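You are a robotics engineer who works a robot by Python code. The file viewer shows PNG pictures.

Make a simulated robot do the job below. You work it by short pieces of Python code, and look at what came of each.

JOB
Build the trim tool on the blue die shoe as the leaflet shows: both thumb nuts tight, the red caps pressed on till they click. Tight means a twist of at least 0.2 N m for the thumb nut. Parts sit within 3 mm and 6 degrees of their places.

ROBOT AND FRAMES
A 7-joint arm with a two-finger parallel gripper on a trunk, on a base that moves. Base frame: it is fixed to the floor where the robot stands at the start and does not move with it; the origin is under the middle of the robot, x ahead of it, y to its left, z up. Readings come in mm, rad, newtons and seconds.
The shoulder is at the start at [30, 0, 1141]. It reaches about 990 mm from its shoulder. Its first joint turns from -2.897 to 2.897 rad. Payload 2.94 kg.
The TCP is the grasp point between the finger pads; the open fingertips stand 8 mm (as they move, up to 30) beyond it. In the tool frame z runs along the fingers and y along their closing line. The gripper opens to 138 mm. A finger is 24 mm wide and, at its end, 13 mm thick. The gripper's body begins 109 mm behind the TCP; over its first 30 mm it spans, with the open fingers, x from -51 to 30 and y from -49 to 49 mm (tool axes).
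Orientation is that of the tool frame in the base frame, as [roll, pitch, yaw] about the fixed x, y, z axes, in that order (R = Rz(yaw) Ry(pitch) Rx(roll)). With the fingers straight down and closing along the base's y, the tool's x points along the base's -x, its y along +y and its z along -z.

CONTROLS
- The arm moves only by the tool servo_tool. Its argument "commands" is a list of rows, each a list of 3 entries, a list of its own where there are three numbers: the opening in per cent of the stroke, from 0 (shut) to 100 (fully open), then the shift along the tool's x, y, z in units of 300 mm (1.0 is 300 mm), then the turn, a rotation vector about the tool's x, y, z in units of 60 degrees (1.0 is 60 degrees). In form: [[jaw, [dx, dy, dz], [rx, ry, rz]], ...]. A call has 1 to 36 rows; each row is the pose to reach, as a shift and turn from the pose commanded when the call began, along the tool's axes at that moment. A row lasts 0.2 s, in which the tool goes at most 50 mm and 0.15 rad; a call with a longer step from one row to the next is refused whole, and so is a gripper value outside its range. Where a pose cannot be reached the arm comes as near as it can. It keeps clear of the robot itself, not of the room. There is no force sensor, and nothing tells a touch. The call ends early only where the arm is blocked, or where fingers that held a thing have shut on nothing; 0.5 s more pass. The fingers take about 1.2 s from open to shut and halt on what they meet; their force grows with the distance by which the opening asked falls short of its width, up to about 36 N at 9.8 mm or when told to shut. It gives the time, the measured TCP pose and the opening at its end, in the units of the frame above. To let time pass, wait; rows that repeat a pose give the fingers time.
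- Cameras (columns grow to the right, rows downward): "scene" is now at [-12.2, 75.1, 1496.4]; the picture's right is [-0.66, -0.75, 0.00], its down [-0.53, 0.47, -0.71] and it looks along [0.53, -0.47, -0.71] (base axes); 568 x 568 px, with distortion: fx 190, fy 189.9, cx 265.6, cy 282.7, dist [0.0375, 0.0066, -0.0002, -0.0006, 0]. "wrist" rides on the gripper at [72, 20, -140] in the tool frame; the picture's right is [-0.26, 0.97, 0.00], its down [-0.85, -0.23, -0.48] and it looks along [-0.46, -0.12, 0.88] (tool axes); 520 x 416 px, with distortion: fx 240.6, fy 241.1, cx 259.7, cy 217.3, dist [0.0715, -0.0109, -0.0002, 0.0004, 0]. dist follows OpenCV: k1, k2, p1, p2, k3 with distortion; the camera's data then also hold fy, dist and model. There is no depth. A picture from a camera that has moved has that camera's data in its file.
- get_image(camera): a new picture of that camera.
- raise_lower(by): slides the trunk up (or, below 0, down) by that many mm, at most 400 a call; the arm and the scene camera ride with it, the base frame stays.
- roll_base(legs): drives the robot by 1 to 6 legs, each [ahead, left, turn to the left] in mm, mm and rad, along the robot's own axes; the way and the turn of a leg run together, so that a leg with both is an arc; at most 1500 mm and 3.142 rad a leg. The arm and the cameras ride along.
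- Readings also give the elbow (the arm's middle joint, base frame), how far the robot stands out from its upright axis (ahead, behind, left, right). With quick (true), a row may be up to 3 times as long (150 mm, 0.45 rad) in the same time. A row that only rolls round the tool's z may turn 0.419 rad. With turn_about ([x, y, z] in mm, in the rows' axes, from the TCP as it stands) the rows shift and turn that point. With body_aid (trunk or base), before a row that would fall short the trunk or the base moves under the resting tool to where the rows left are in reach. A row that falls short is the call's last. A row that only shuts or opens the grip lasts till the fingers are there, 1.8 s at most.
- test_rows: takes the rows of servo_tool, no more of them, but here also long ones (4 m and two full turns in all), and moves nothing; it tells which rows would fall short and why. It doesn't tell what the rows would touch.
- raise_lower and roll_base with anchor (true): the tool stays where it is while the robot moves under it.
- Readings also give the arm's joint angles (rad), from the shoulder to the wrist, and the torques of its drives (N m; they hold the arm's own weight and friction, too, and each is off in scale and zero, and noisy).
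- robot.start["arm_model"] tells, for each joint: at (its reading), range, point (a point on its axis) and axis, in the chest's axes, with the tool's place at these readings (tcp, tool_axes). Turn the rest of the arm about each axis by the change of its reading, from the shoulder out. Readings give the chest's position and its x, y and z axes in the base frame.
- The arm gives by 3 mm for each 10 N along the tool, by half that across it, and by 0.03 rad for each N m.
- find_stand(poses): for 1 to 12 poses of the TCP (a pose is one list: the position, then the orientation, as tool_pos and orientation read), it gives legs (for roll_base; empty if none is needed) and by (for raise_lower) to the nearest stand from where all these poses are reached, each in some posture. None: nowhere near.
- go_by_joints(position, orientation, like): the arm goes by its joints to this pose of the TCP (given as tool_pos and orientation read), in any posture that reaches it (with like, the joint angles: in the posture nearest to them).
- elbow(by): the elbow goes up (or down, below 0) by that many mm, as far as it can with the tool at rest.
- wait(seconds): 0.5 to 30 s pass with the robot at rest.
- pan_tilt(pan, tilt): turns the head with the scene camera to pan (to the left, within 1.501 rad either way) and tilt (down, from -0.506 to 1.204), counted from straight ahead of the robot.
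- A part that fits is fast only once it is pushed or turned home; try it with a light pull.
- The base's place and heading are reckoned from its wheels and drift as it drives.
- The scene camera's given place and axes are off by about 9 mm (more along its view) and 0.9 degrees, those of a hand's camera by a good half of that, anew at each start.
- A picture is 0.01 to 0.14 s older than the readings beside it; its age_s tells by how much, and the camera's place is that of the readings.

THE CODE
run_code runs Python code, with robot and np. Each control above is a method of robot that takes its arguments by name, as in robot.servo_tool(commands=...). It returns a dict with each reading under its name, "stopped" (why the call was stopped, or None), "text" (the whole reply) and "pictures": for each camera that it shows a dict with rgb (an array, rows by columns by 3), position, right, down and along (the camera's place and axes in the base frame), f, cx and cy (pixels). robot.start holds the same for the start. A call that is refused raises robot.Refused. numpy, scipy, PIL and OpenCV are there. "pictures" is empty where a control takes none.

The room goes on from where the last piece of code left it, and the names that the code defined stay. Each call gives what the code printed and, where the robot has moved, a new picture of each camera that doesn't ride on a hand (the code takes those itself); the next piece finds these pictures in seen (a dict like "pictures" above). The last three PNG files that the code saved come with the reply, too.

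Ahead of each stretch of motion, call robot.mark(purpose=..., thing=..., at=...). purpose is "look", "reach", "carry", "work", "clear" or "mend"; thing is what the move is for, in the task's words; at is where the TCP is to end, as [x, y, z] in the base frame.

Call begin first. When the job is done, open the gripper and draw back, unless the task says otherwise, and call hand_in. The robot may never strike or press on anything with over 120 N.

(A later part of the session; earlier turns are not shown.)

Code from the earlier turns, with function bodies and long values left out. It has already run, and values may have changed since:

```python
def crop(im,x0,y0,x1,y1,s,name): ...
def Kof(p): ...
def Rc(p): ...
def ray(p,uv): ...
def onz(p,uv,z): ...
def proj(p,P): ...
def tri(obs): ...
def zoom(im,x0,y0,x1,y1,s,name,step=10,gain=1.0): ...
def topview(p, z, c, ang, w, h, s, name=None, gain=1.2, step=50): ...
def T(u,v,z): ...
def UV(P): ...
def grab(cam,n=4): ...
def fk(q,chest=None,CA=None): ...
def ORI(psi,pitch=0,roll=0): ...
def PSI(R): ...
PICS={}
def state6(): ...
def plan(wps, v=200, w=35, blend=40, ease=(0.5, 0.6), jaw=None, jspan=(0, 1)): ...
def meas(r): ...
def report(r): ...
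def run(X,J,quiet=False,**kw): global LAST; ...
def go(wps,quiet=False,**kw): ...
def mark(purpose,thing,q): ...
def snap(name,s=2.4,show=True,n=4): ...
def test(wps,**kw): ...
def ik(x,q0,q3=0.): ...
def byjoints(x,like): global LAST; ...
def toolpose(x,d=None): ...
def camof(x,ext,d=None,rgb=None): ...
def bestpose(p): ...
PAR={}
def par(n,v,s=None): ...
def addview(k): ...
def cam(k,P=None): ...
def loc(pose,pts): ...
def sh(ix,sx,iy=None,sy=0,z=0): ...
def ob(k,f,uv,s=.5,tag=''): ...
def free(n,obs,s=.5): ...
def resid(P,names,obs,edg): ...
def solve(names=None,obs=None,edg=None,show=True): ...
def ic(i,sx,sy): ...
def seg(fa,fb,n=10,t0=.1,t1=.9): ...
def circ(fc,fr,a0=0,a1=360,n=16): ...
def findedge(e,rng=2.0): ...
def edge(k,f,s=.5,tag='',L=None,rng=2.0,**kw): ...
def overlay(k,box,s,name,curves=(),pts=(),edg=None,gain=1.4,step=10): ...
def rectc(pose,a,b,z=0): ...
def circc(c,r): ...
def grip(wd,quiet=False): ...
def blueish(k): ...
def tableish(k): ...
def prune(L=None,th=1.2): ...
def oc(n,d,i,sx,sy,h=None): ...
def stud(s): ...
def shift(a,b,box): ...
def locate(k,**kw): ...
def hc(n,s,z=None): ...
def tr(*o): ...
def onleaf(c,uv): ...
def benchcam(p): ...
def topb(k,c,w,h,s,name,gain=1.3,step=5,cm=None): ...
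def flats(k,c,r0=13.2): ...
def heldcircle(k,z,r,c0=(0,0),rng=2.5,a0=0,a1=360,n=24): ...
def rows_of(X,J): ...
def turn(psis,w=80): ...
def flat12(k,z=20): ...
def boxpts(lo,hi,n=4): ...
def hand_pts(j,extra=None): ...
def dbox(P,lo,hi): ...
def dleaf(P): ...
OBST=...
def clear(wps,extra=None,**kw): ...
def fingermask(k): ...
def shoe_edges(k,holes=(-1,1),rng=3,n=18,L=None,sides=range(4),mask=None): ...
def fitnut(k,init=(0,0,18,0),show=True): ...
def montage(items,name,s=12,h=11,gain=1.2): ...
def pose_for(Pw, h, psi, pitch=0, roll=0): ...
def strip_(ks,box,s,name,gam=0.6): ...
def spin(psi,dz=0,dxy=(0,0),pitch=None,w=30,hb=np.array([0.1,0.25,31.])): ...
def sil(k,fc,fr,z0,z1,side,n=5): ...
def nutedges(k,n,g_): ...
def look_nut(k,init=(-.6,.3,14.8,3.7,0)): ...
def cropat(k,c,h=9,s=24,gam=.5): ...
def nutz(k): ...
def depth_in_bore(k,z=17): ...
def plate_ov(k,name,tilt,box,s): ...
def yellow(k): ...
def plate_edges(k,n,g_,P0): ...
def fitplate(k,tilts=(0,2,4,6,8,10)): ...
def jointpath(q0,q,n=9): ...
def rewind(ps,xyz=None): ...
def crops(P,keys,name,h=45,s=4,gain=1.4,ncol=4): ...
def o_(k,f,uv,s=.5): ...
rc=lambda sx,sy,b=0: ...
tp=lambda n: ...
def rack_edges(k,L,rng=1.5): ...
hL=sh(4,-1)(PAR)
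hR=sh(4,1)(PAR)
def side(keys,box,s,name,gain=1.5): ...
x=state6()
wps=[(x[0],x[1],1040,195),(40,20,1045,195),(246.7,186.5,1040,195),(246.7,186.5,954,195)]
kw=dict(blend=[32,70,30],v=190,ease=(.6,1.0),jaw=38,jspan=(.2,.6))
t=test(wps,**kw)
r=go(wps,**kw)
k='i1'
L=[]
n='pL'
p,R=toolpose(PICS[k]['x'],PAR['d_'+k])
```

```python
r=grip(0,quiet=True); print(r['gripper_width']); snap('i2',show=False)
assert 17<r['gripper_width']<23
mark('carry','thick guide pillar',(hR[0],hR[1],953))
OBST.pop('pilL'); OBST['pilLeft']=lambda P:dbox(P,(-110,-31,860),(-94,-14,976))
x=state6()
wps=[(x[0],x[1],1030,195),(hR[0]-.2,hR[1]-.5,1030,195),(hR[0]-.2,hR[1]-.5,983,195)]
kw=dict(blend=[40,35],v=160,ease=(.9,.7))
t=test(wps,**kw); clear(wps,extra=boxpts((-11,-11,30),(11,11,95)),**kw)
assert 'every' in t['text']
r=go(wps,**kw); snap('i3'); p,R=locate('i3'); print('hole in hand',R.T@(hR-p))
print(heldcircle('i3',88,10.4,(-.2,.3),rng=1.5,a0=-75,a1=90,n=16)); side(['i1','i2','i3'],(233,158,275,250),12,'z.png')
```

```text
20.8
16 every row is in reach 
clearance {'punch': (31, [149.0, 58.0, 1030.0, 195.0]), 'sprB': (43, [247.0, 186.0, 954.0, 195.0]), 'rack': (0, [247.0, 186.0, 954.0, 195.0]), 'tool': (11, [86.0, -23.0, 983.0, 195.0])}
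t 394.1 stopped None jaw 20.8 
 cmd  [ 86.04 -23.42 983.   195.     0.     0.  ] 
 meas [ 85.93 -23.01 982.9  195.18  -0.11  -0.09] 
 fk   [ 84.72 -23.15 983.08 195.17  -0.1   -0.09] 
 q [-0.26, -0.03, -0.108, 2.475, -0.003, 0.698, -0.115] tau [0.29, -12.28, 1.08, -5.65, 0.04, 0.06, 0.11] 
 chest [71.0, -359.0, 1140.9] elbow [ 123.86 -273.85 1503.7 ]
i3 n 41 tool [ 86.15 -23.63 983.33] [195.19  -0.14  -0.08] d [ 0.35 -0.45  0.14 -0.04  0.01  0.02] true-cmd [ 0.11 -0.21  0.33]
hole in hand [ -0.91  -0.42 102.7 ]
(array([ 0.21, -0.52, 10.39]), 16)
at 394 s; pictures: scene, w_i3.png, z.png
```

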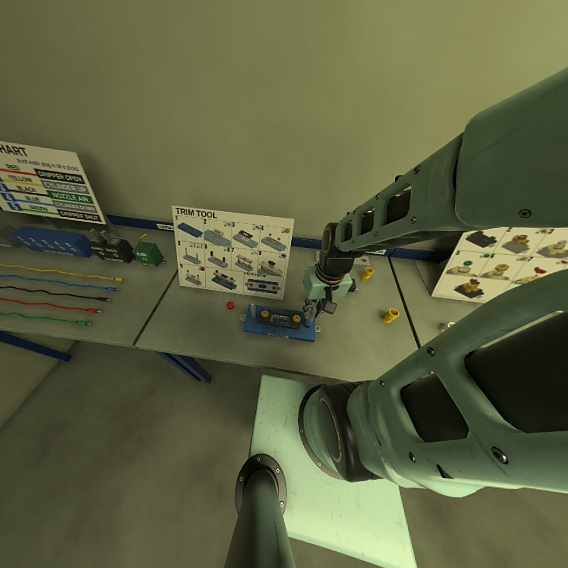

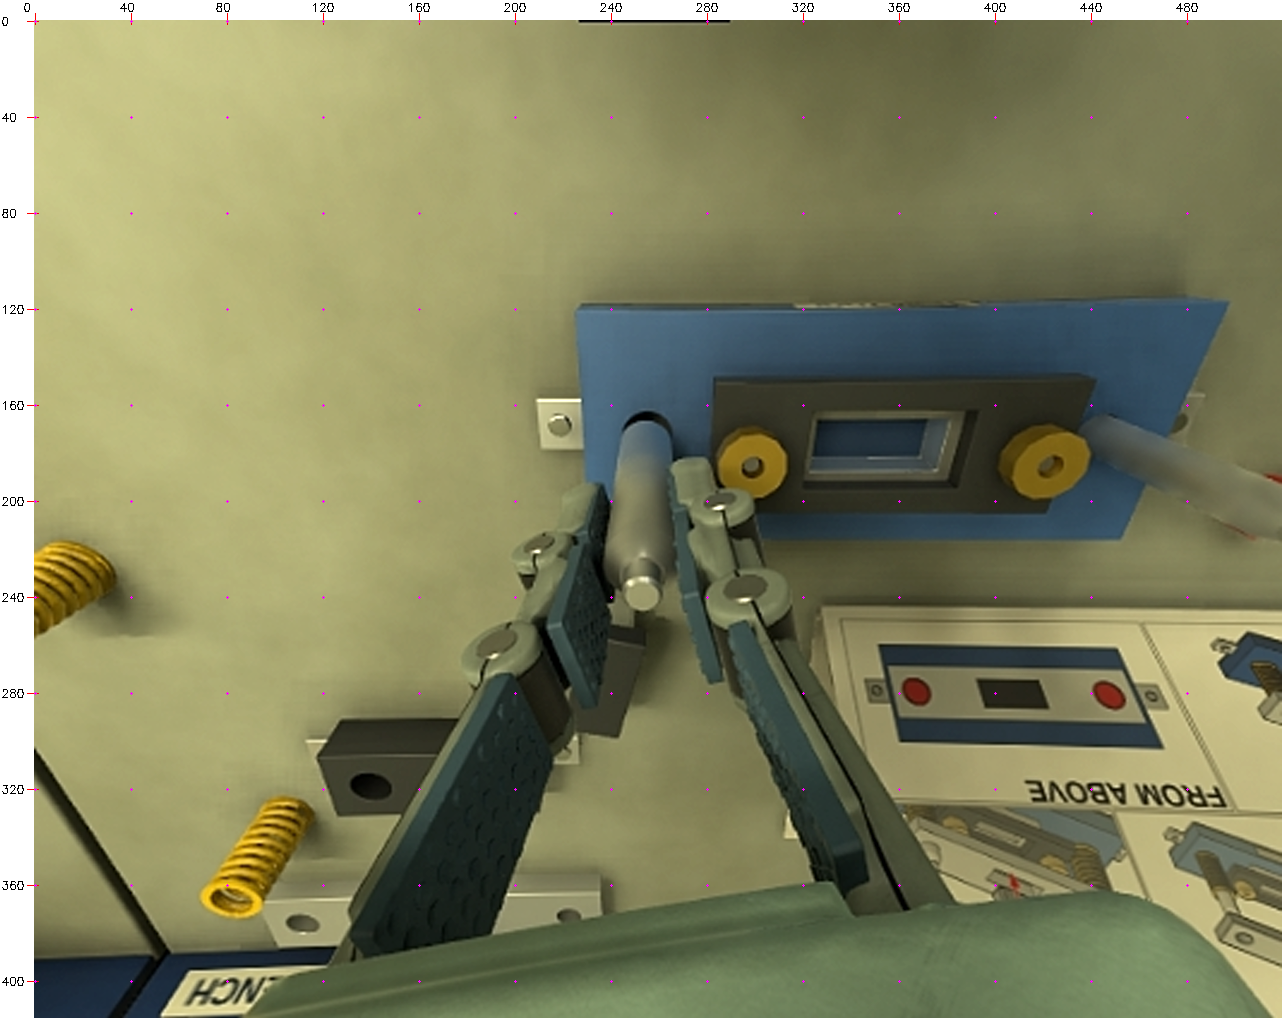

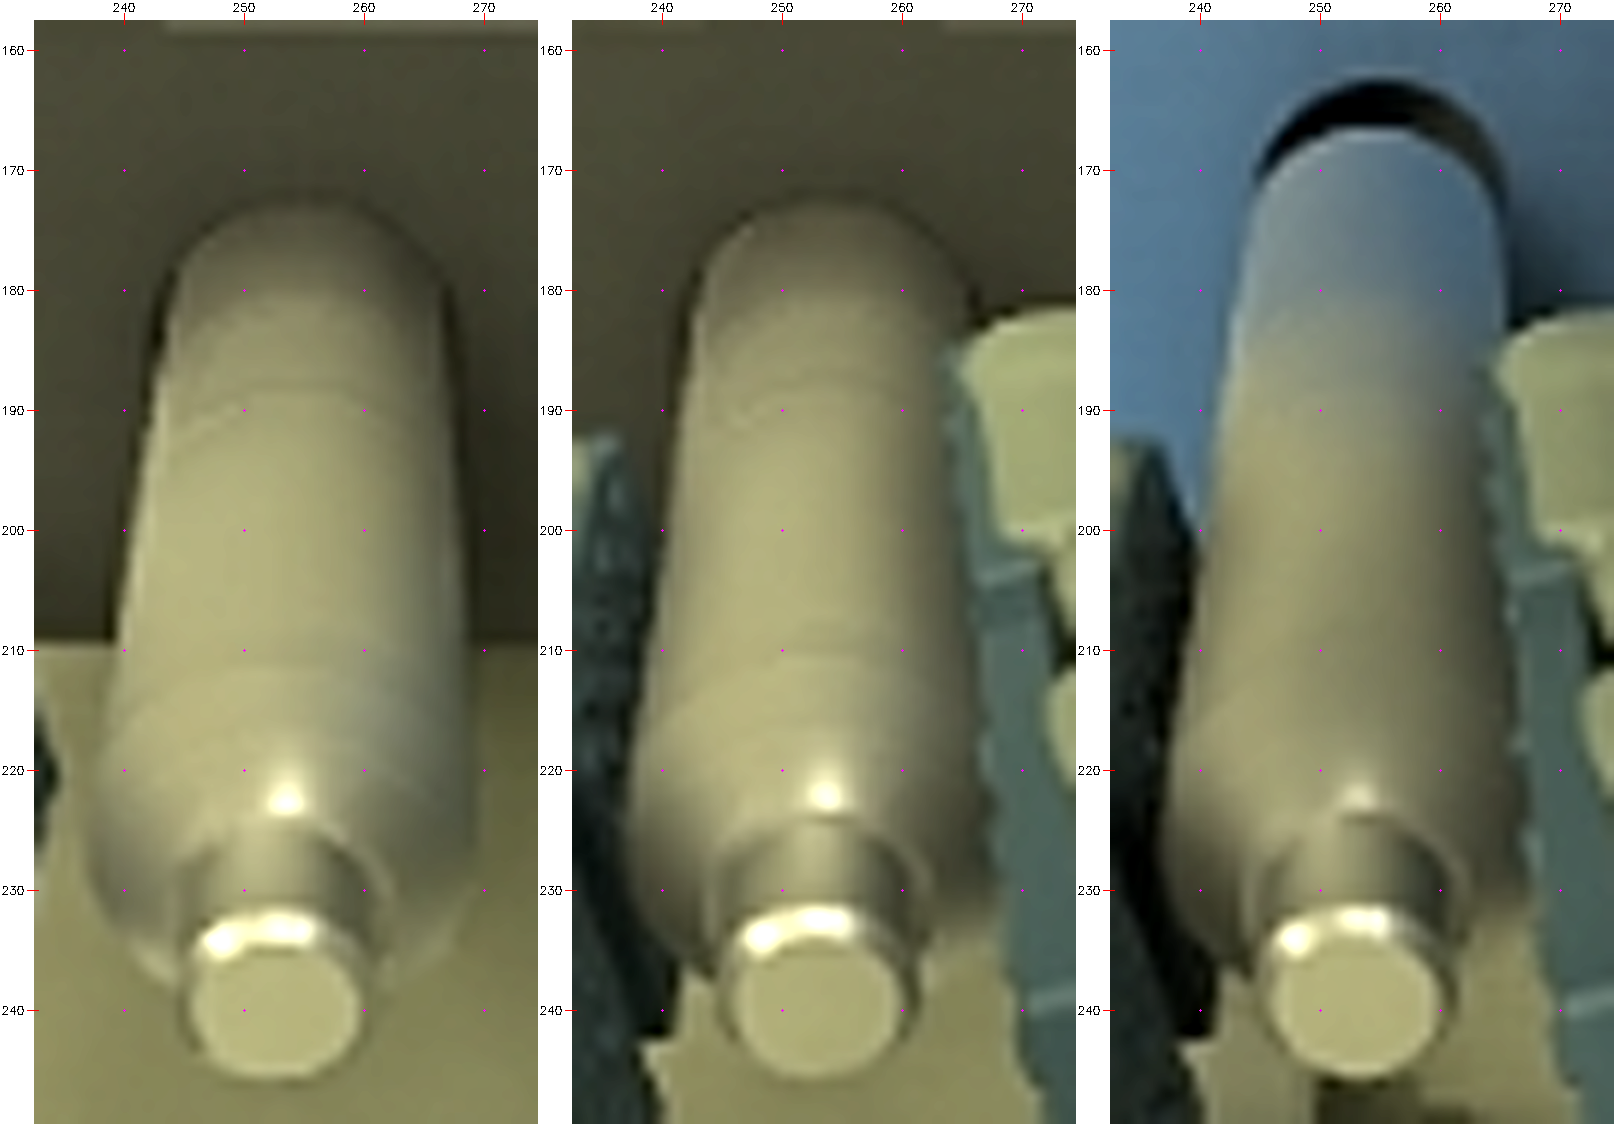

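```python
x=state6()
r=go([(x[0]-.2,x[1]+1.1,977,195),(x[0]+.2,x[1]+1.1,950,195)],v=25,ease=(.3,.5),blend=3); print(r['chest axes'][2])
snap('i4',show=False); locate('i4'); side(['i3','i4'],(233,158,275,250),12,'z.png')
```

```text
t 396.0 stopped None jaw 20.8 
 cmd  [ 86.24 -22.32 950.   195.     0.     0.  ] 
 meas [ 85.46 -22.41 952.5  195.29   0.    -0.15] 
 fk   [ 85.59 -21.64 952.35 195.32  -0.03  -0.17] 
 q [-0.253, 0.059, -0.11, 2.503, 0.017, 0.581, -0.143] tau [1.16, -9.96, 0.23, -4.19, -0.32, -0.15, 0.12] 
 chest [70.7, -358.9, 1141.0] elbow [ 113.67 -238.79 1499.2 ]
[-0.0002, 0.0001, 1.0]
i4 n 37 tool [ 86.6  -22.41 952.38] [195.3   -0.04  -0.14] d [ 0.66  0.02 -0.07 -0.01 -0.03  0.01] true-cmd [ 0.35 -0.09  2.38]
at 396 s; pictures: scene, z.png
```

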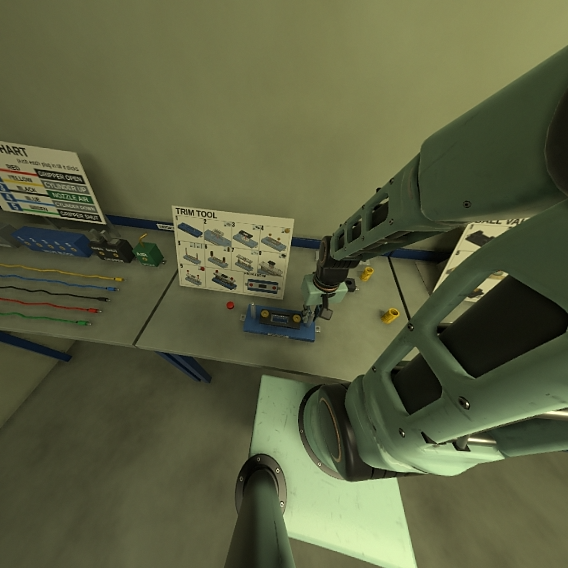

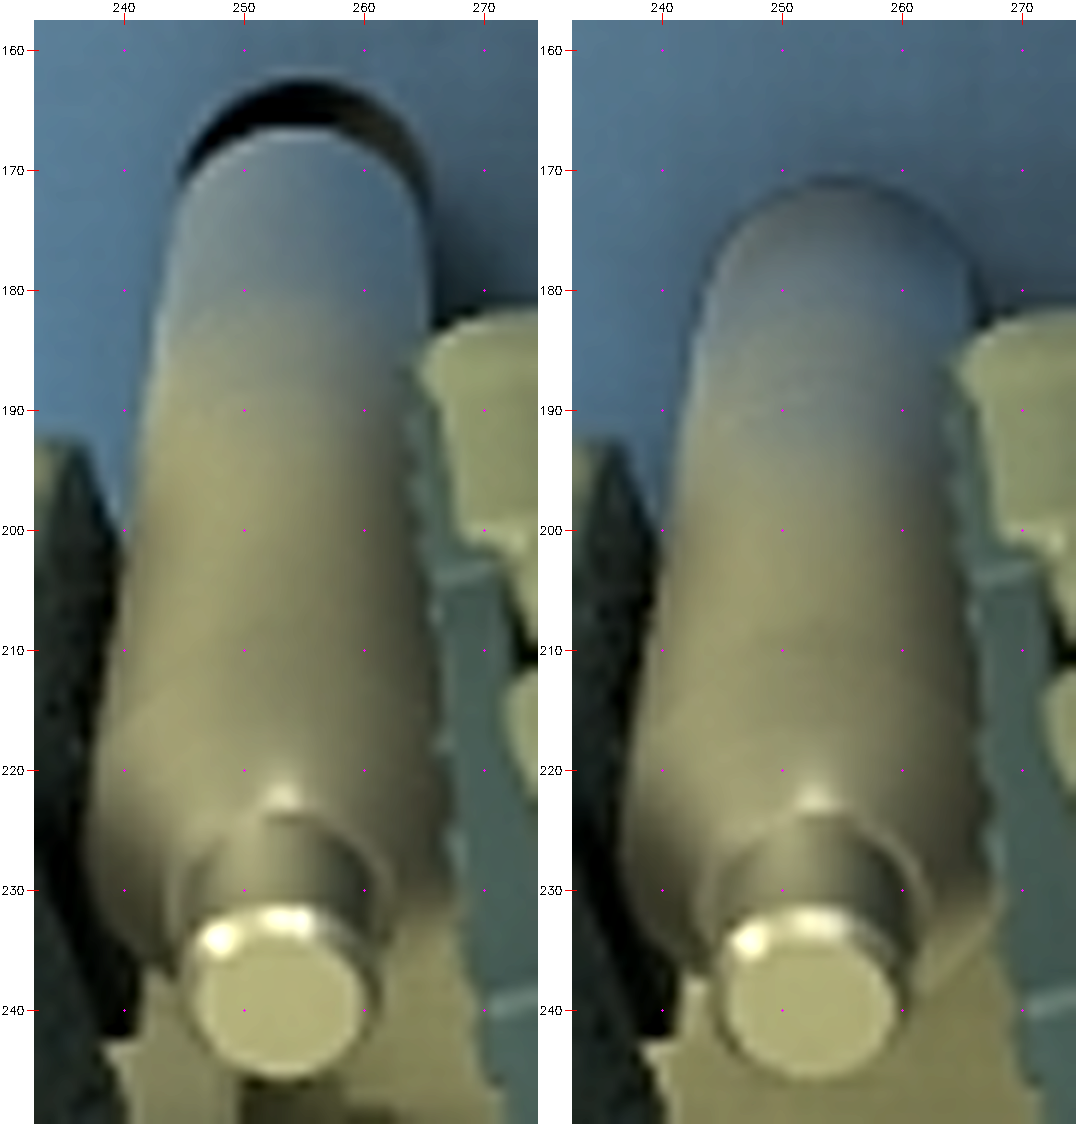

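```python
print(PAR['sprA'],PAR['rs'])
par('sA',[372.5,56.2]); par('sB',[324.7,242.2]); par('sp',[914,16,11.4,16,11.4])
st=lambda n:(lambda P:np.r_[P[n],P['sp'][0]])
for it,g in enumerate((2.5,1.3)):
    L=[]
    for k in('h1','h2','a1','i3'):
        edge(k,circ(st('sB'),lambda P:P['sp'][1],-30,150,12),L=L,rng=g,w=.5); edge(k,circ(st('sB'),lambda P:P['sp'][2],0,360,16),L=L,rng=min(g,1.8),w=.5)
    for k in('a1',):
        edge(k,circ(st('sA'),lambda P:P['sp'][3],-30,150,12),L=L,rng=g,w=.5); edge(k,circ(st('sA'),lambda P:P['sp'][4],0,360,16),L=L,rng=min(g,1.8),w=.5)
    for k in('h1','c1','b1'):
        edge(k,circ(st('sA'),lambda P:P['sp'][4],0,360,24),L=L,rng=g,w=.5); edge(k,circ(st('sA'),lambda P:P['sp'][3],0,360,24),L=L,rng=g,w=.5)
    solve(['sA','sB','sp'],[],L,show=False); prune(L,1.0); solve(['sA','sB','sp'],[],L)
LSP=L
montage([(k,[circ(st(n),lambda P:r_,0,359,40)(PAR) for r_ in PAR['sp'][1:3]]+[circ(lambda P:np.r_[P[n],859],lambda P:16,0,359,40)(PAR)],np.r_[PAR[n],900]) for n,ks in(('sB',('h1','h2','i1','a1','i3')),('sA',('a1','c1','b1','W1'))) for k in ks],'z.png',s=4,h=38)
```

```text
[372.45  56.23 913.76] [11.4  15.94]
rms 0.505
  sA [372.32  56.47] +- [0.05 0.05]
  sB [324.52 243.21] +- [0.12 0.14]
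  sp [914.17  15.84  11.25  15.9   11.35] +- [0.08 0.13 0.09 0.04 0.04]
rms 0.465
  sA [372.32  56.47] +- [0.05 0.05]
  sB [324.59 243.28] +- [0.11 0.14]
  sp [914.16  15.87  11.3   15.91  11.35] +- [0.08 0.12 0.09 0.04 0.04]
at 396 s; pictures: z.png
```

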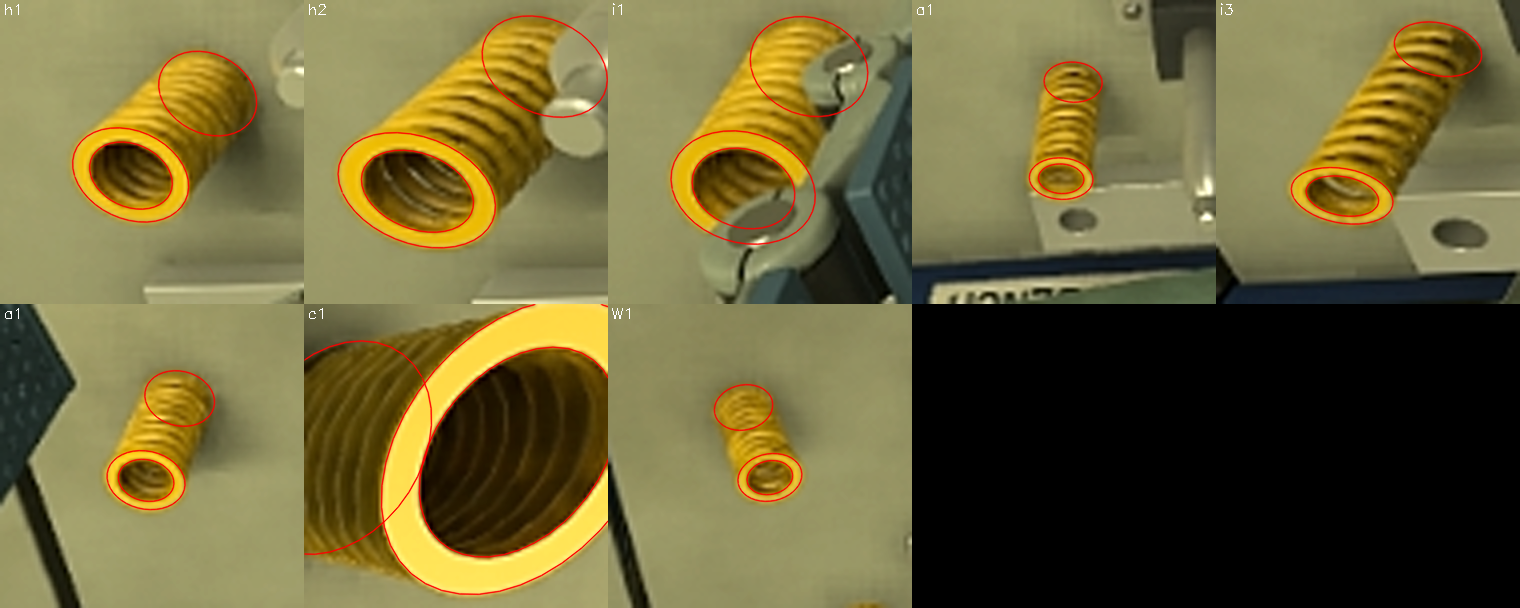

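```python
x=state6(); mark('clear','thick guide pillar',(x[0],x[1],1020))
run(np.array([[x[0],x[1],953,195,0,0]]),np.array([0.]),quiet=True); grip(36,quiet=True)
snap('i5',show=False); locate('i5')
OBST['pilRight']=lambda P:dbox(P,(75,-34,860),(97,-12,976))
sA=PAR['sA']; mark('reach','first spring',(*sA,916))
wps=[(x[0],x[1],1035,195),(sA[0]-1.2,sA[1]-.3,990,268),(sA[0]-1.2,sA[1]-.3,916,270)]
kw=dict(blend=[28,40],v=170,w=40,ease=(.6,1.0),jaw=50,jspan=(.3,.6))
t=test(wps,**kw); clear(wps,**kw); assert 'every' in t['text']
r=go(wps,**kw); snap('j1'); addview('j1')
print(heldcircle('j1',PICS['j1']['x'][2]-914.2,15.9),heldcircle('j1',PICS['j1']['x'][2]-914.2,11.35))
```

```text
i5 n 37 tool [ 87.6  -22.21 953.62] [195.24  -0.06  -0.11] d [-0.09 -0.17 -0.19 -0.02 -0.02  0.11] true-cmd [1.36 0.11 0.62]
17 every row is in reach 
clearance {'sprA': (0, [371.0, 56.0, 941.0, 269.0]), 'tool': (6, [86.0, -22.0, 953.0, 195.0]), 'pilRight': (0, [86.0, -22.0, 953.0, 195.0])}
t 400.9 stopped None jaw 49.6 
 cmd  [371.12  56.17 916.   270.     0.     0.  ] 
 meas [371.32  57.56 916.5  269.78   0.     0.03] 
 fk   [370.17  57.42 916.31 269.84   0.04   0.08] 
 q [0.312, 0.485, -0.349, 2.037, 0.265, 0.661, -2.407] tau [0.49, -21.82, -0.04, -4.46, 0.11, 0.02, 0.03] 
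 chest [70.9, -359.1, 1140.8] elbow [ 198.31 -112.47 1443.5 ]
(array([ 1.48, -0.01, 15.81]), 24) (array([ 1.4 , -0.08, 11.33]), 23)
at 401 s; pictures: scene, w_j1.png
```

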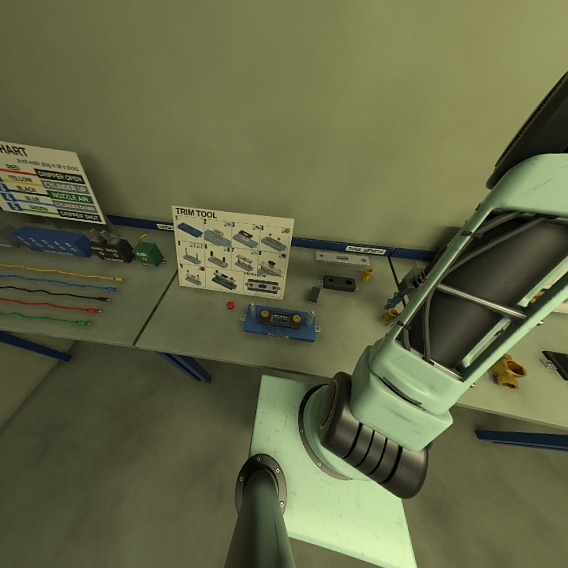

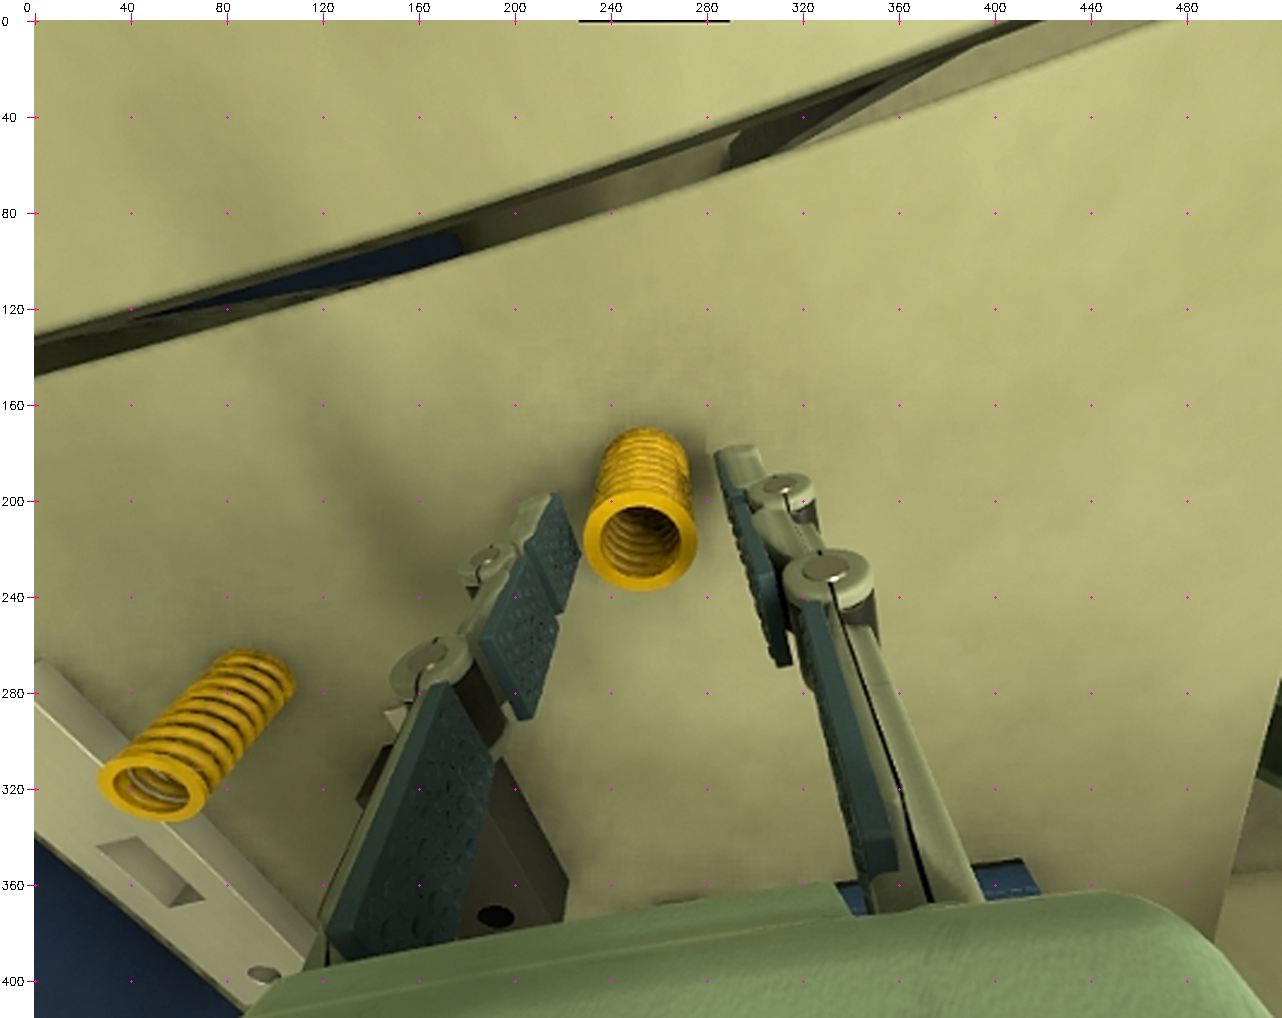

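```python
def tipfit(k,P0,r=4.0,rng=2.0,a0=0,a1=360):
    par('tmp',[P0[0],P0[1],r],[5,5,.3])
    for g_ in(rng,1.0):
        L=[]; edge(k,circ(lambda P:np.r_[P['tmp'][:2],P0[2]],lambda P:P['tmp'][2],a0,a1,20),L=L,rng=g_,w=.5,thr=4); solve(['tmp'],[],L,show=False)
    return PAR['tmp'].copy(),int(L[0]['ok'].sum())
print('right tip',tipfit('i5',(86.3,-22.9,975),a0=-20,a1=220),tipfit('i4',(86.3,-22.9,975),a0=-20,a1=220),'left',tipfit('h6',(-102,-22.4,975),a0=-20,a1=220))
r=grip(0,quiet=True); print(r['gripper_width']); snap('j2',show=False)
assert 28<r['gripper_width']<34
mark('carry','first spring',(hL[0],hL[1],938)); OBST.pop('sprA')
x=state6()
wps=[(x[0],x[1],985,270),(190,-5,1065,270),(hL[0]-1.8,hL[1]-.6,1062,270),(hL[0]-1.8,hL[1]-.6,1042,270)]
kw=dict(blend=[50,60,18],v=190,ease=(.7,.8))
t=test(wps,**kw); clear(wps,extra=boxpts((-16,-16,0),(16,16,58)),**kw)
assert 'every' in t['text']
r=go(wps,**kw); snap('j3'); p,R=locate('j3'); print('tip in hand',R.T@(np.r_[hL[:2],975]-p))
print(heldcircle('j3',2.2,11.35,(1.4,0)),heldcircle('j3',57.3,15.9,(1.4,0),a0=-60,a1=75))
```

```text
right tip (array([ 86.27, -22.43,   3.99]), 20) (array([ 86.23, -22.53,   4.03]), 20) left (array([-102.06,  -21.84,    4.  ]), 18)
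31.1
19 every row is in reach 
clearance {'pilLeft': (8, [-104.0, -23.0, 1042.0, 270.0]), 'pilRight': (30, [57.0, -13.0, 1064.0, 270.0])}
t 408.7 stopped None jaw 31.1 
 cmd  [-103.85  -22.96 1042.    270.      0.      0.  ] 
 meas [-104.03  -22.42 1041.8   269.78    0.      0.15] 
 fk   [-103.5   -21.84 1041.5   269.66    0.03    0.08] 
 q [0.571, 0.26, 1.408, 2.161, -0.316, 0.96, -0.553] tau [0.63, -6.97, 2.86, -6.29, 0.13, 0.11, 0.05] 
 chest [70.9, -359.0, 1140.8] elbow [ 148.94 -193.78 1486.  ]
j3 n 40 tool [-103.1   -22.67 1041.49] [269.73  -0.03   0.12] d [ 0.38 -0.26  0.14 -0.02 -0.04  0.01] true-cmd [ 0.75  0.29 -0.51]
tip in hand [ 1.01 -0.17 66.49]
(array([ 1.54,  0.23, 11.25]), 23) (array([ 2.97,  0.14, 14.31]), 22)
at 409 s; pictures: scene, w_j3.png
```

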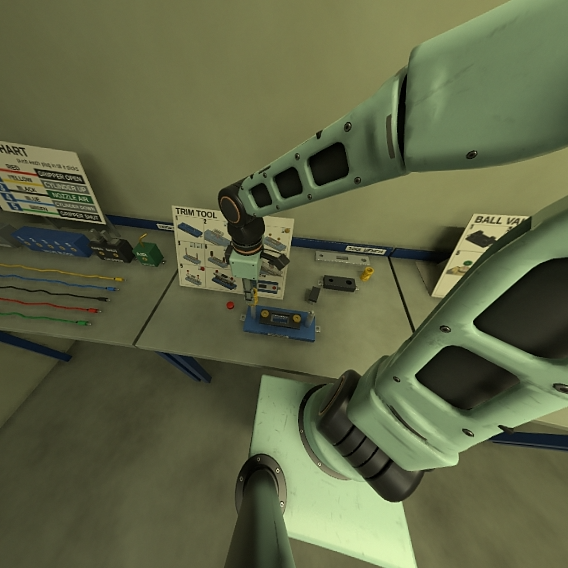

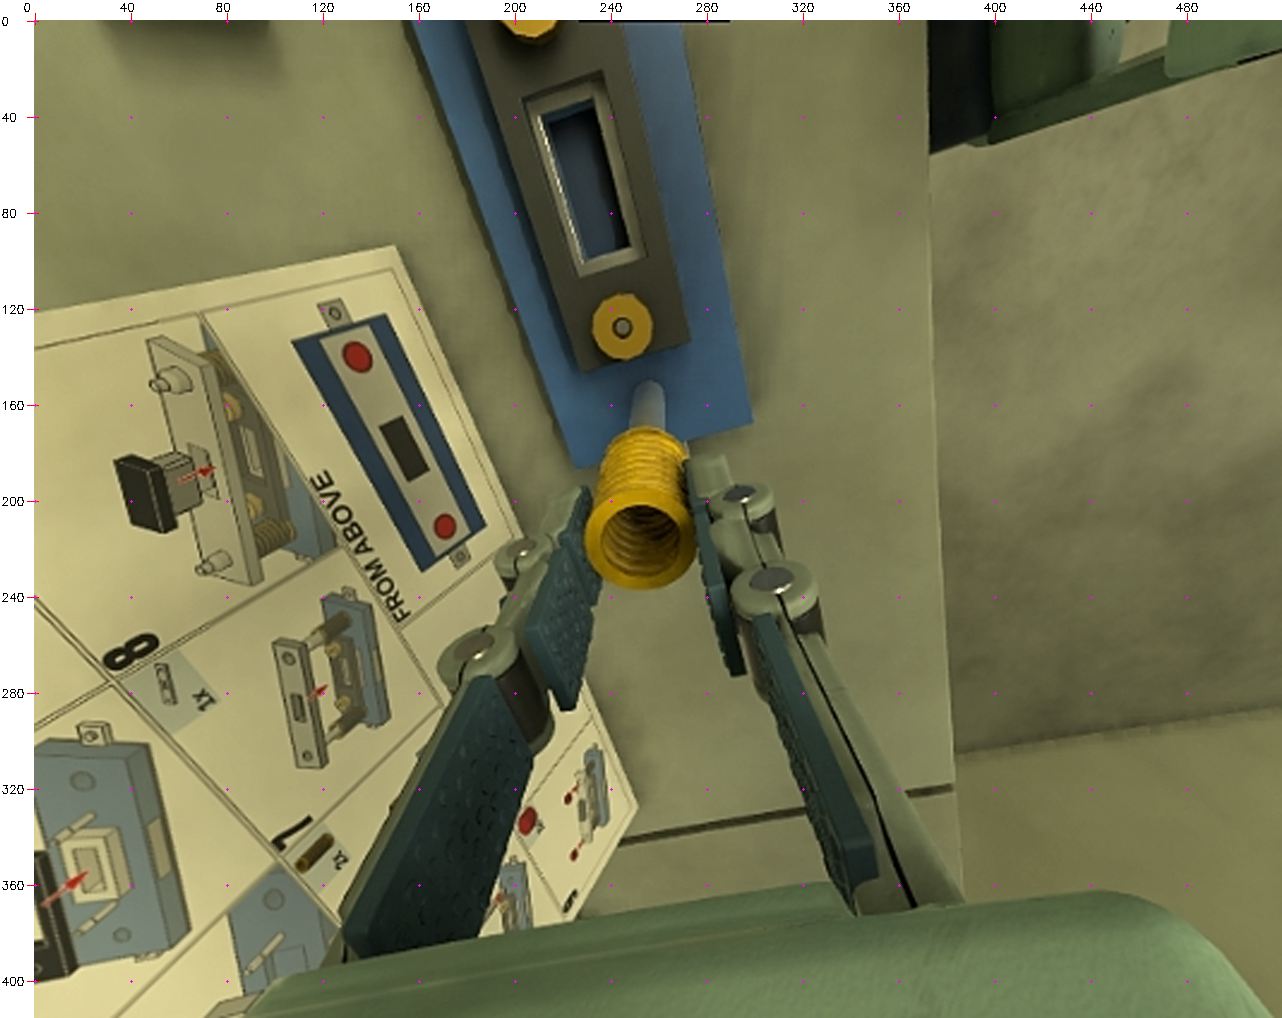

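```python
x=state6()
wps=[(x[0]-.4,x[1]+.2,1030,270),(x[0]-.4,x[1]+.2,937,270)]; t=test(wps); assert 'every' in t['text']
r=go(wps,v=70,ease=(.4,.9),blend=5); print(r['chest axes'][2])
snap('j4'); p,R=locate('j4'); print('axis in hand',R.T@(np.r_[hL[:2],936]-p)); print(heldcircle('j4',2.0,15.9,(1.4,0)),tipfit('j4',(-102,-22.4,975)))
```

```text
6 every row is in reach 
t 411.1 stopped None jaw 31.1 
 cmd  [-104.25  -22.76  937.    270.      0.      0.  ] 
 meas [-105.17  -23.55  938.9   269.78    0.      0.15] 
 fk   [-105.62  -22.06  938.6   269.75    0.06    0.08] 
 q [0.19, 0.468, 1.031, 2.265, -0.625, 0.723, -0.286] tau [-0.34, -11.45, 2.56, -3.51, -0.1, -0.11, 0.08] 
 chest [70.4, -359.1, 1140.9] elbow [ 129.7  -113.12 1454.1 ]
[-0.0005, -0.0001, 1.0]
j4 n 20 tool [-105.04  -22.41  939.01] [269.82   0.01   0.12] d [ 0.    0.36 -0.11  0.01 -0.02  0.04] true-cmd [-0.79  0.35  2.01]
axis in hand [ 2.99 -0.05  3.01]
(array([ 1.69,  0.39, 15.83]), 18) (array([-102.13,  -22.59,    4.77]), 10)
at 411 s; pictures: scene, w_j4.png
```

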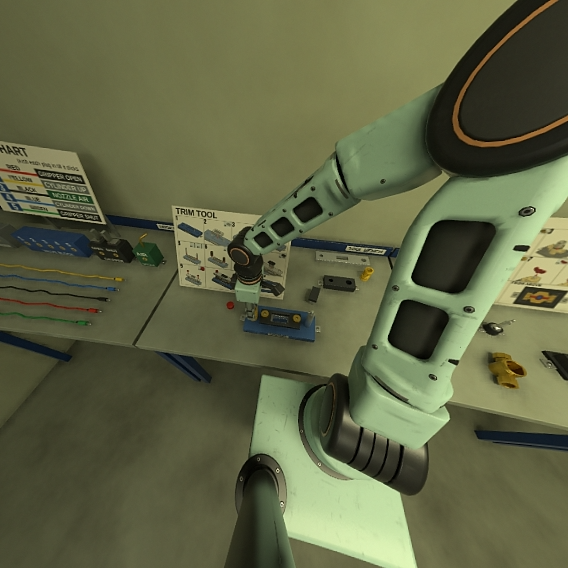

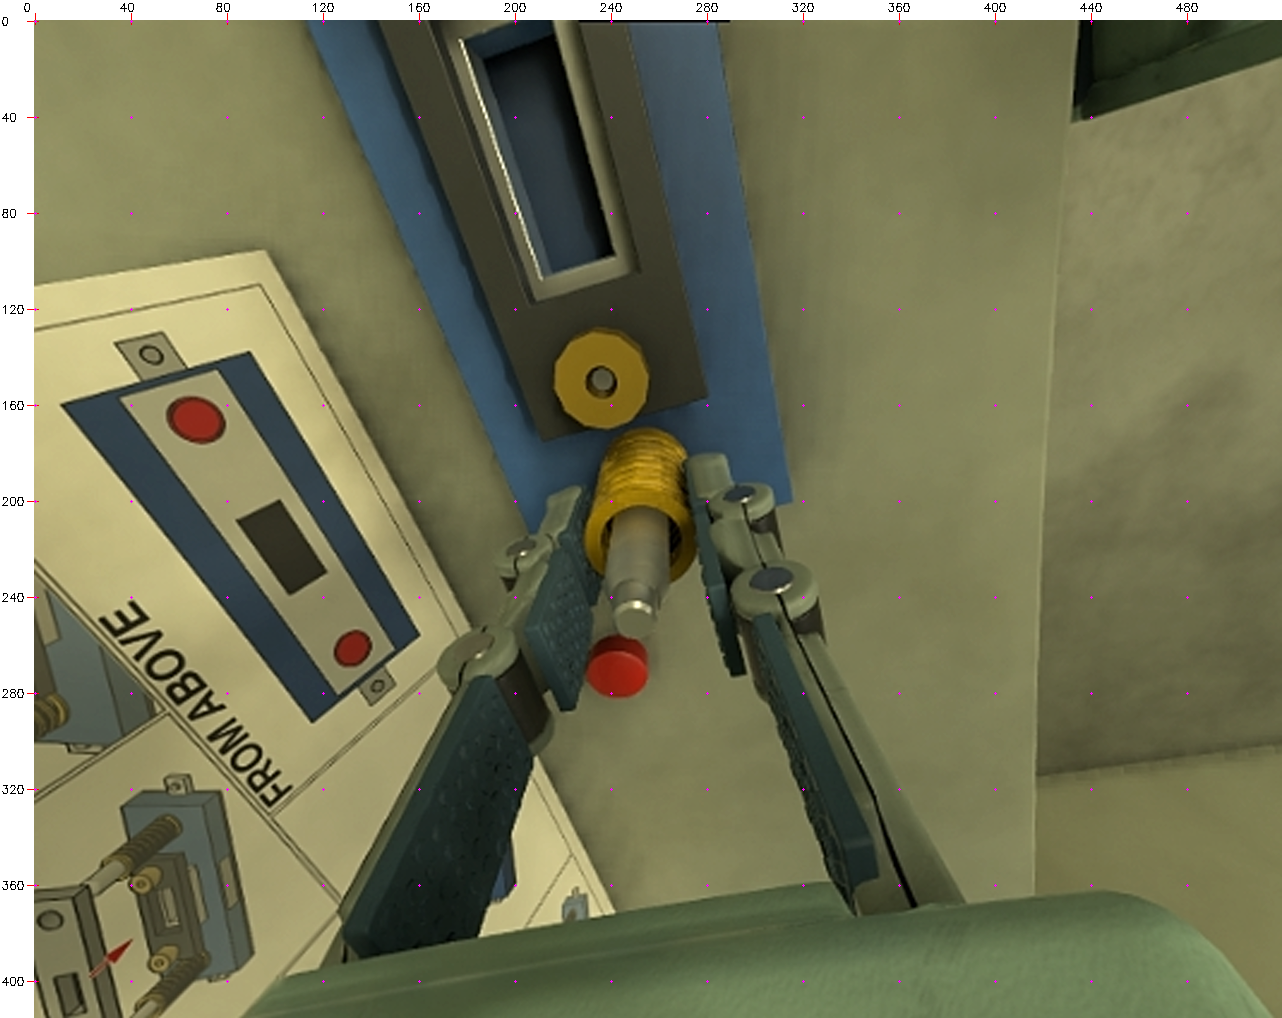

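```python
x=state6()
run(np.array([[x[0]+.7,x[1],939,270,0,0],[x[0]+1.3,x[1],939,270,0,0]]),np.array([0.,0.]),quiet=True)
mark('clear','first spring',(x[0],x[1],1030)); grip(46,quiet=True)
snap('j5',show=False); p,R=locate('j5'); print('axis in hand',R.T@(np.r_[hL[:2],936.8]-p)); print(heldcircle('j5',p[2]-936.8,15.9,(1.4,0),a0=-120,a1=140),tipfit('j5',(-102,-22.4,975),a0=70,a1=300))
zoom(PICS['j5']['rgb'],205,150,305,270,9,'z.png',10,1.5)
OBST['sprL']=lambda P:dbox(P,(-118,-39,860),(-86,-6,937))
x=state6(); sB=PAR['sB']; mark('reach','second spring',(*sB,916))
wps=[(x[0],x[1],1040,270),(100,100,1030,270),(sB[0]-.7,sB[1]-.4,990,270),(sB[0]-.7,sB[1]-.4,916,270)]
kw=dict(blend=[30,80,35],v=190,w=40,ease=(.6,1.0),jaw=50,jspan=(.3,.6))
t=test(wps,**kw); clear(wps,**kw); assert 'every' in t['text']
r=go(wps,**kw); snap('k1'); addview('k1')
print(heldcircle('k1',PICS['k1']['x'][2]-914.2,15.9),heldcircle('k1',PICS['k1']['x'][2]-914.2,11.35))
```

```text
j5 n 18 tool [-102.75  -21.99  939.04] [269.83  -0.01   0.1 ] d [ 0.    0.38 -0.1   0.01 -0.   -0.01] true-cmd [0.2  0.77 0.04]
axis in hand [0.7  0.37 2.23]
(array([ 1.5 ,  0.3 , 15.94]), 22) (array([-102.18,  -22.11,    4.34]), 19)
22 every row is in reach 
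clearance {'leaflet': (53, [34.0, 60.0, 1033.0, 270.0]), 'sprB': (0, [324.0, 243.0, 942.0, 270.0]), 'rack': (37, [324.0, 243.0, 916.0, 270.0]), 'tool': (11, [-103.0, -23.0, 945.0, 270.0]), 'pilLeft': (0, [-103.0, -23.0, 939.0, 270.0]), 'pilRight': (47, [45.0, 67.0, 1033.0, 270.0]), 'sprL': (0, [-103.0, -23.0, 939.0, 270.0])}
t 417.1 stopped None jaw 50.2 
 cmd  [323.89 242.88 916.   270.     0.     0.  ] 
 meas [325.46 242.07 915.4  270.06   0.06   0.09] 
 fk   [324.79 243.4  915.76 269.91  -0.12   0.01] 
 q [0.895, 0.979, 0.902, 1.459, -0.819, 1.105, -1.407] tau [0.29, -28.15, 5.28, -4.72, -0.02, 0.02, 0.09] 
 chest [70.9, -359.0, 1140.9] elbow [ 351.33  -80.53 1323.5 ]
(array([ 0.17,  0.12, 15.93]), 24) (array([-0.07, -0.05, 11.3 ]), 23)
at 417 s; pictures: scene, z.png, w_k1.png
```

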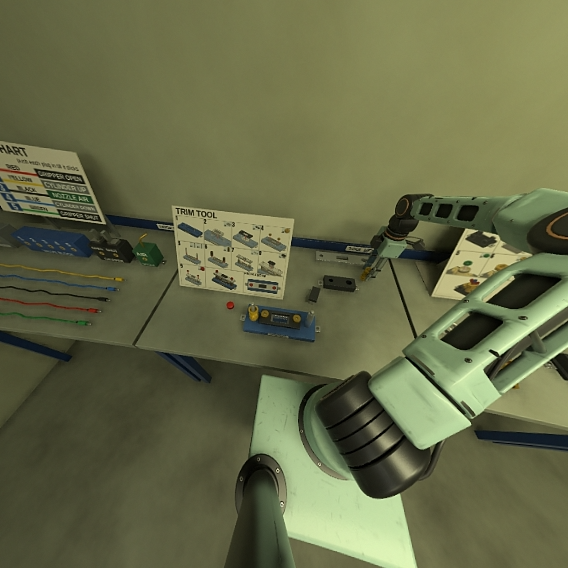

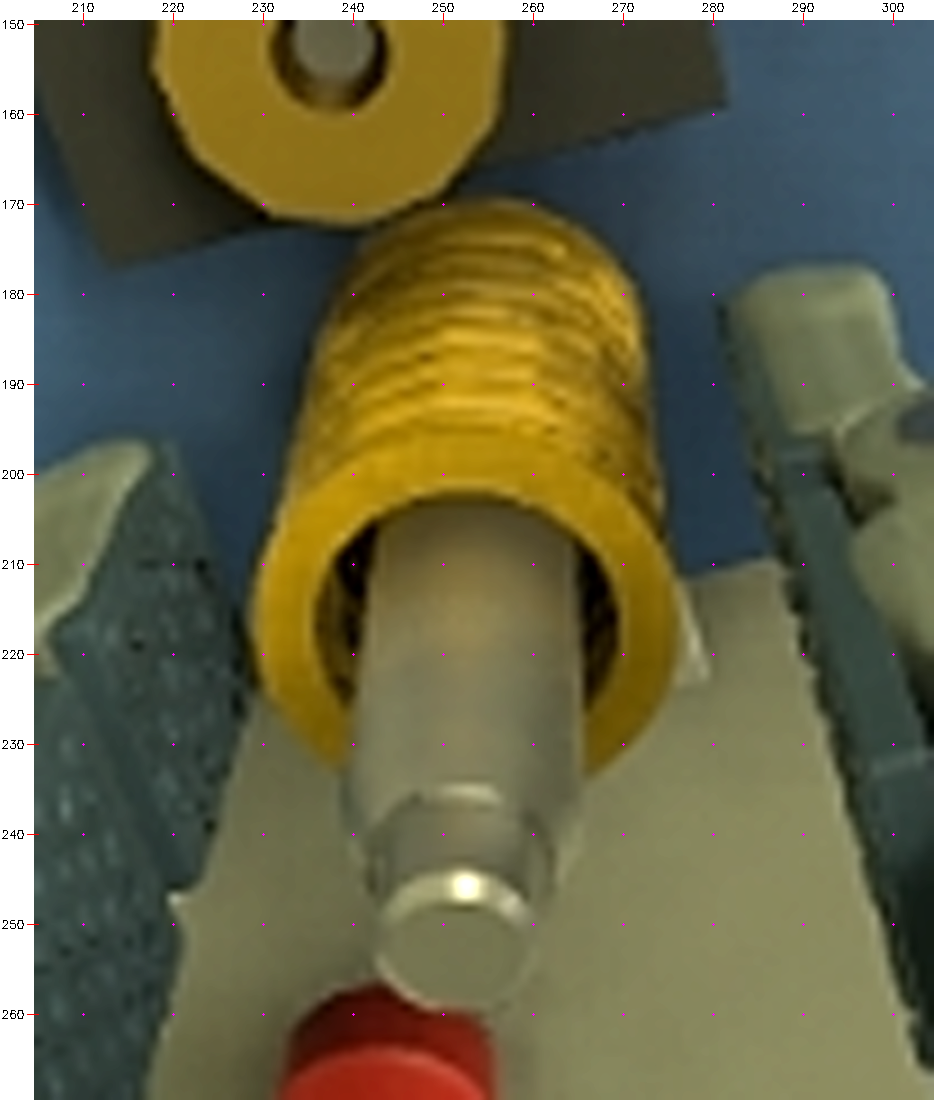

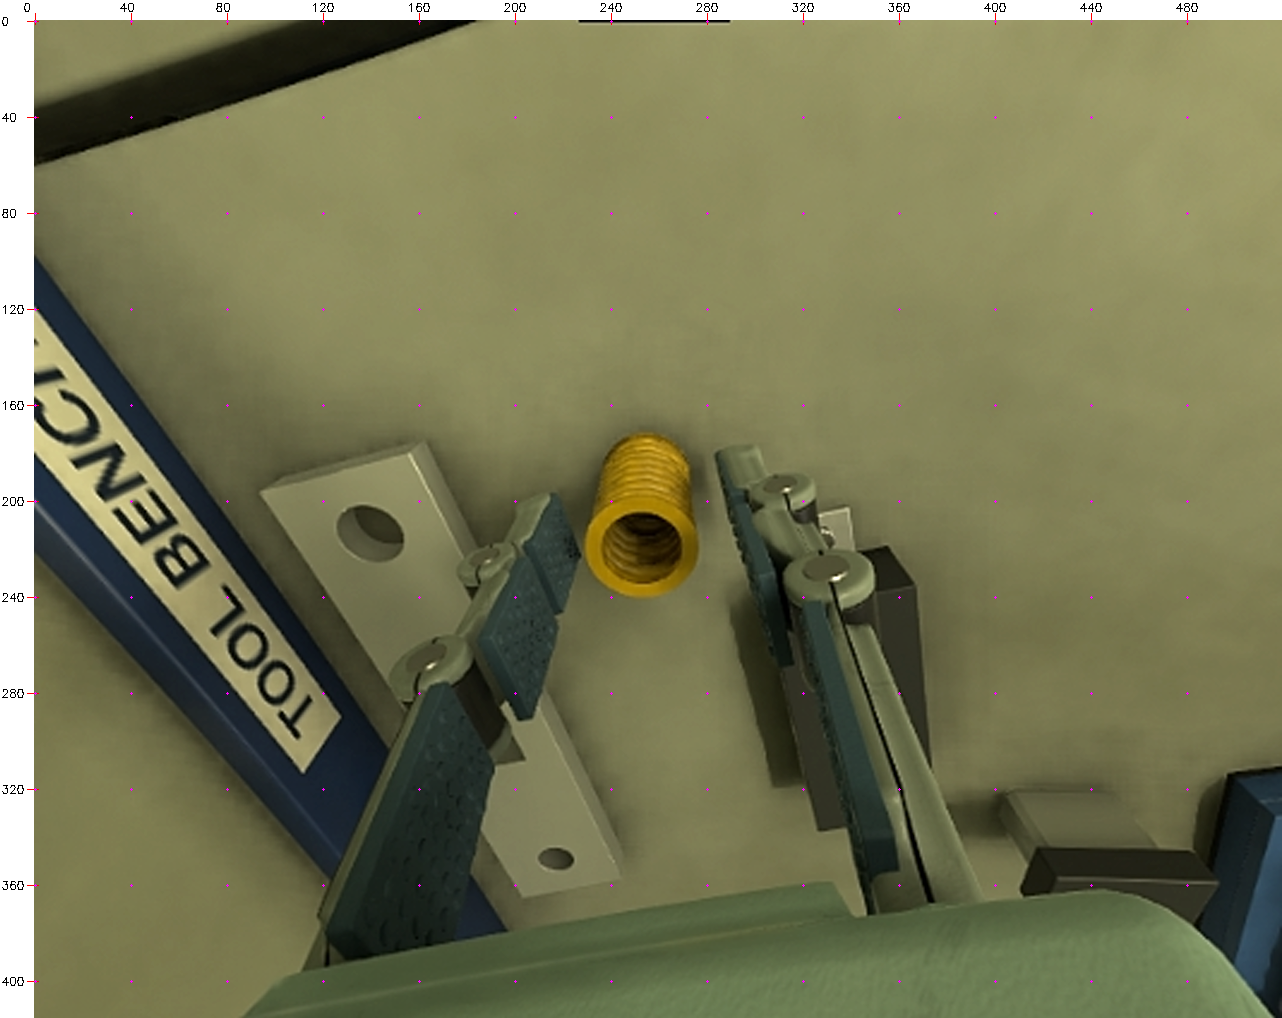

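```python
r=grip(0,quiet=True); print(r['gripper_width']); snap('k2',show=False)
assert 28<r['gripper_width']<34
mark('carry','second spring',(hR[0],hR[1],938)); OBST.pop('sprB')
x=state6()
wps=[(x[0],x[1],1010,270),(hR[0]+45,hR[1]+50,1064,270),(hR[0]-.4,hR[1]-.2,1062,270),(hR[0]-.4,hR[1]-.2,1040,270)]
kw=dict(blend=[50,30,18],v=180,ease=(.7,.9))
t=test(wps,**kw); clear(wps,extra=boxpts((-16,-16,0),(16,16,58)),**kw)
assert 'every' in t['text']
r=go(wps,**kw); snap('k3'); p,R=locate('k3'); print('tip in hand',R.T@(np.r_[hR[:2],975]-p))
print(heldcircle('k3',1.5,11.35,(0,0)),heldcircle('k3',1.5,15.9,(0,0))); side(['k1','k3'],(222,162,284,246),12,'z.png')
```

```text
30.7
17 every row is in reach 
clearance {'rack': (37, [324.0, 243.0, 919.0, 270.0]), 'pilRight': (6, [86.0, -23.0, 1040.0, 270.0])}
t 421.8 stopped None jaw 30.7 
 cmd  [  85.84  -23.12 1040.    270.      0.      0.  ] 
 meas [  86.42  -23.3  1040.6   269.89    0.      0.09] 
 fk   [  85.47  -23.05 1039.59  269.85   -0.01    0.02] 
 q [1.833, 0.33, 2.136, 2.395, -0.342, 0.956, -1.042] tau [-0.35, -0.82, 2.49, -6.02, 0.06, 0.01, 0.11] 
 chest [70.9, -359.0, 1140.6] elbow [ 228.89 -295.95 1486.7 ]
k3 n 19 tool [  86.92  -23.25 1040.13] [269.87  -0.06   0.07] d [ 0.83 -0.03  0.    0.   -0.05 -0.01] true-cmd [ 1.08 -0.13  0.13]
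tip in hand [-0.75 -0.25 65.13]
(array([-0.46,  0.11, 11.3 ]), 23) (array([-0.22,  0.24, 16.03]), 23)
at 422 s; pictures: scene, w_k3.png, z.png
```

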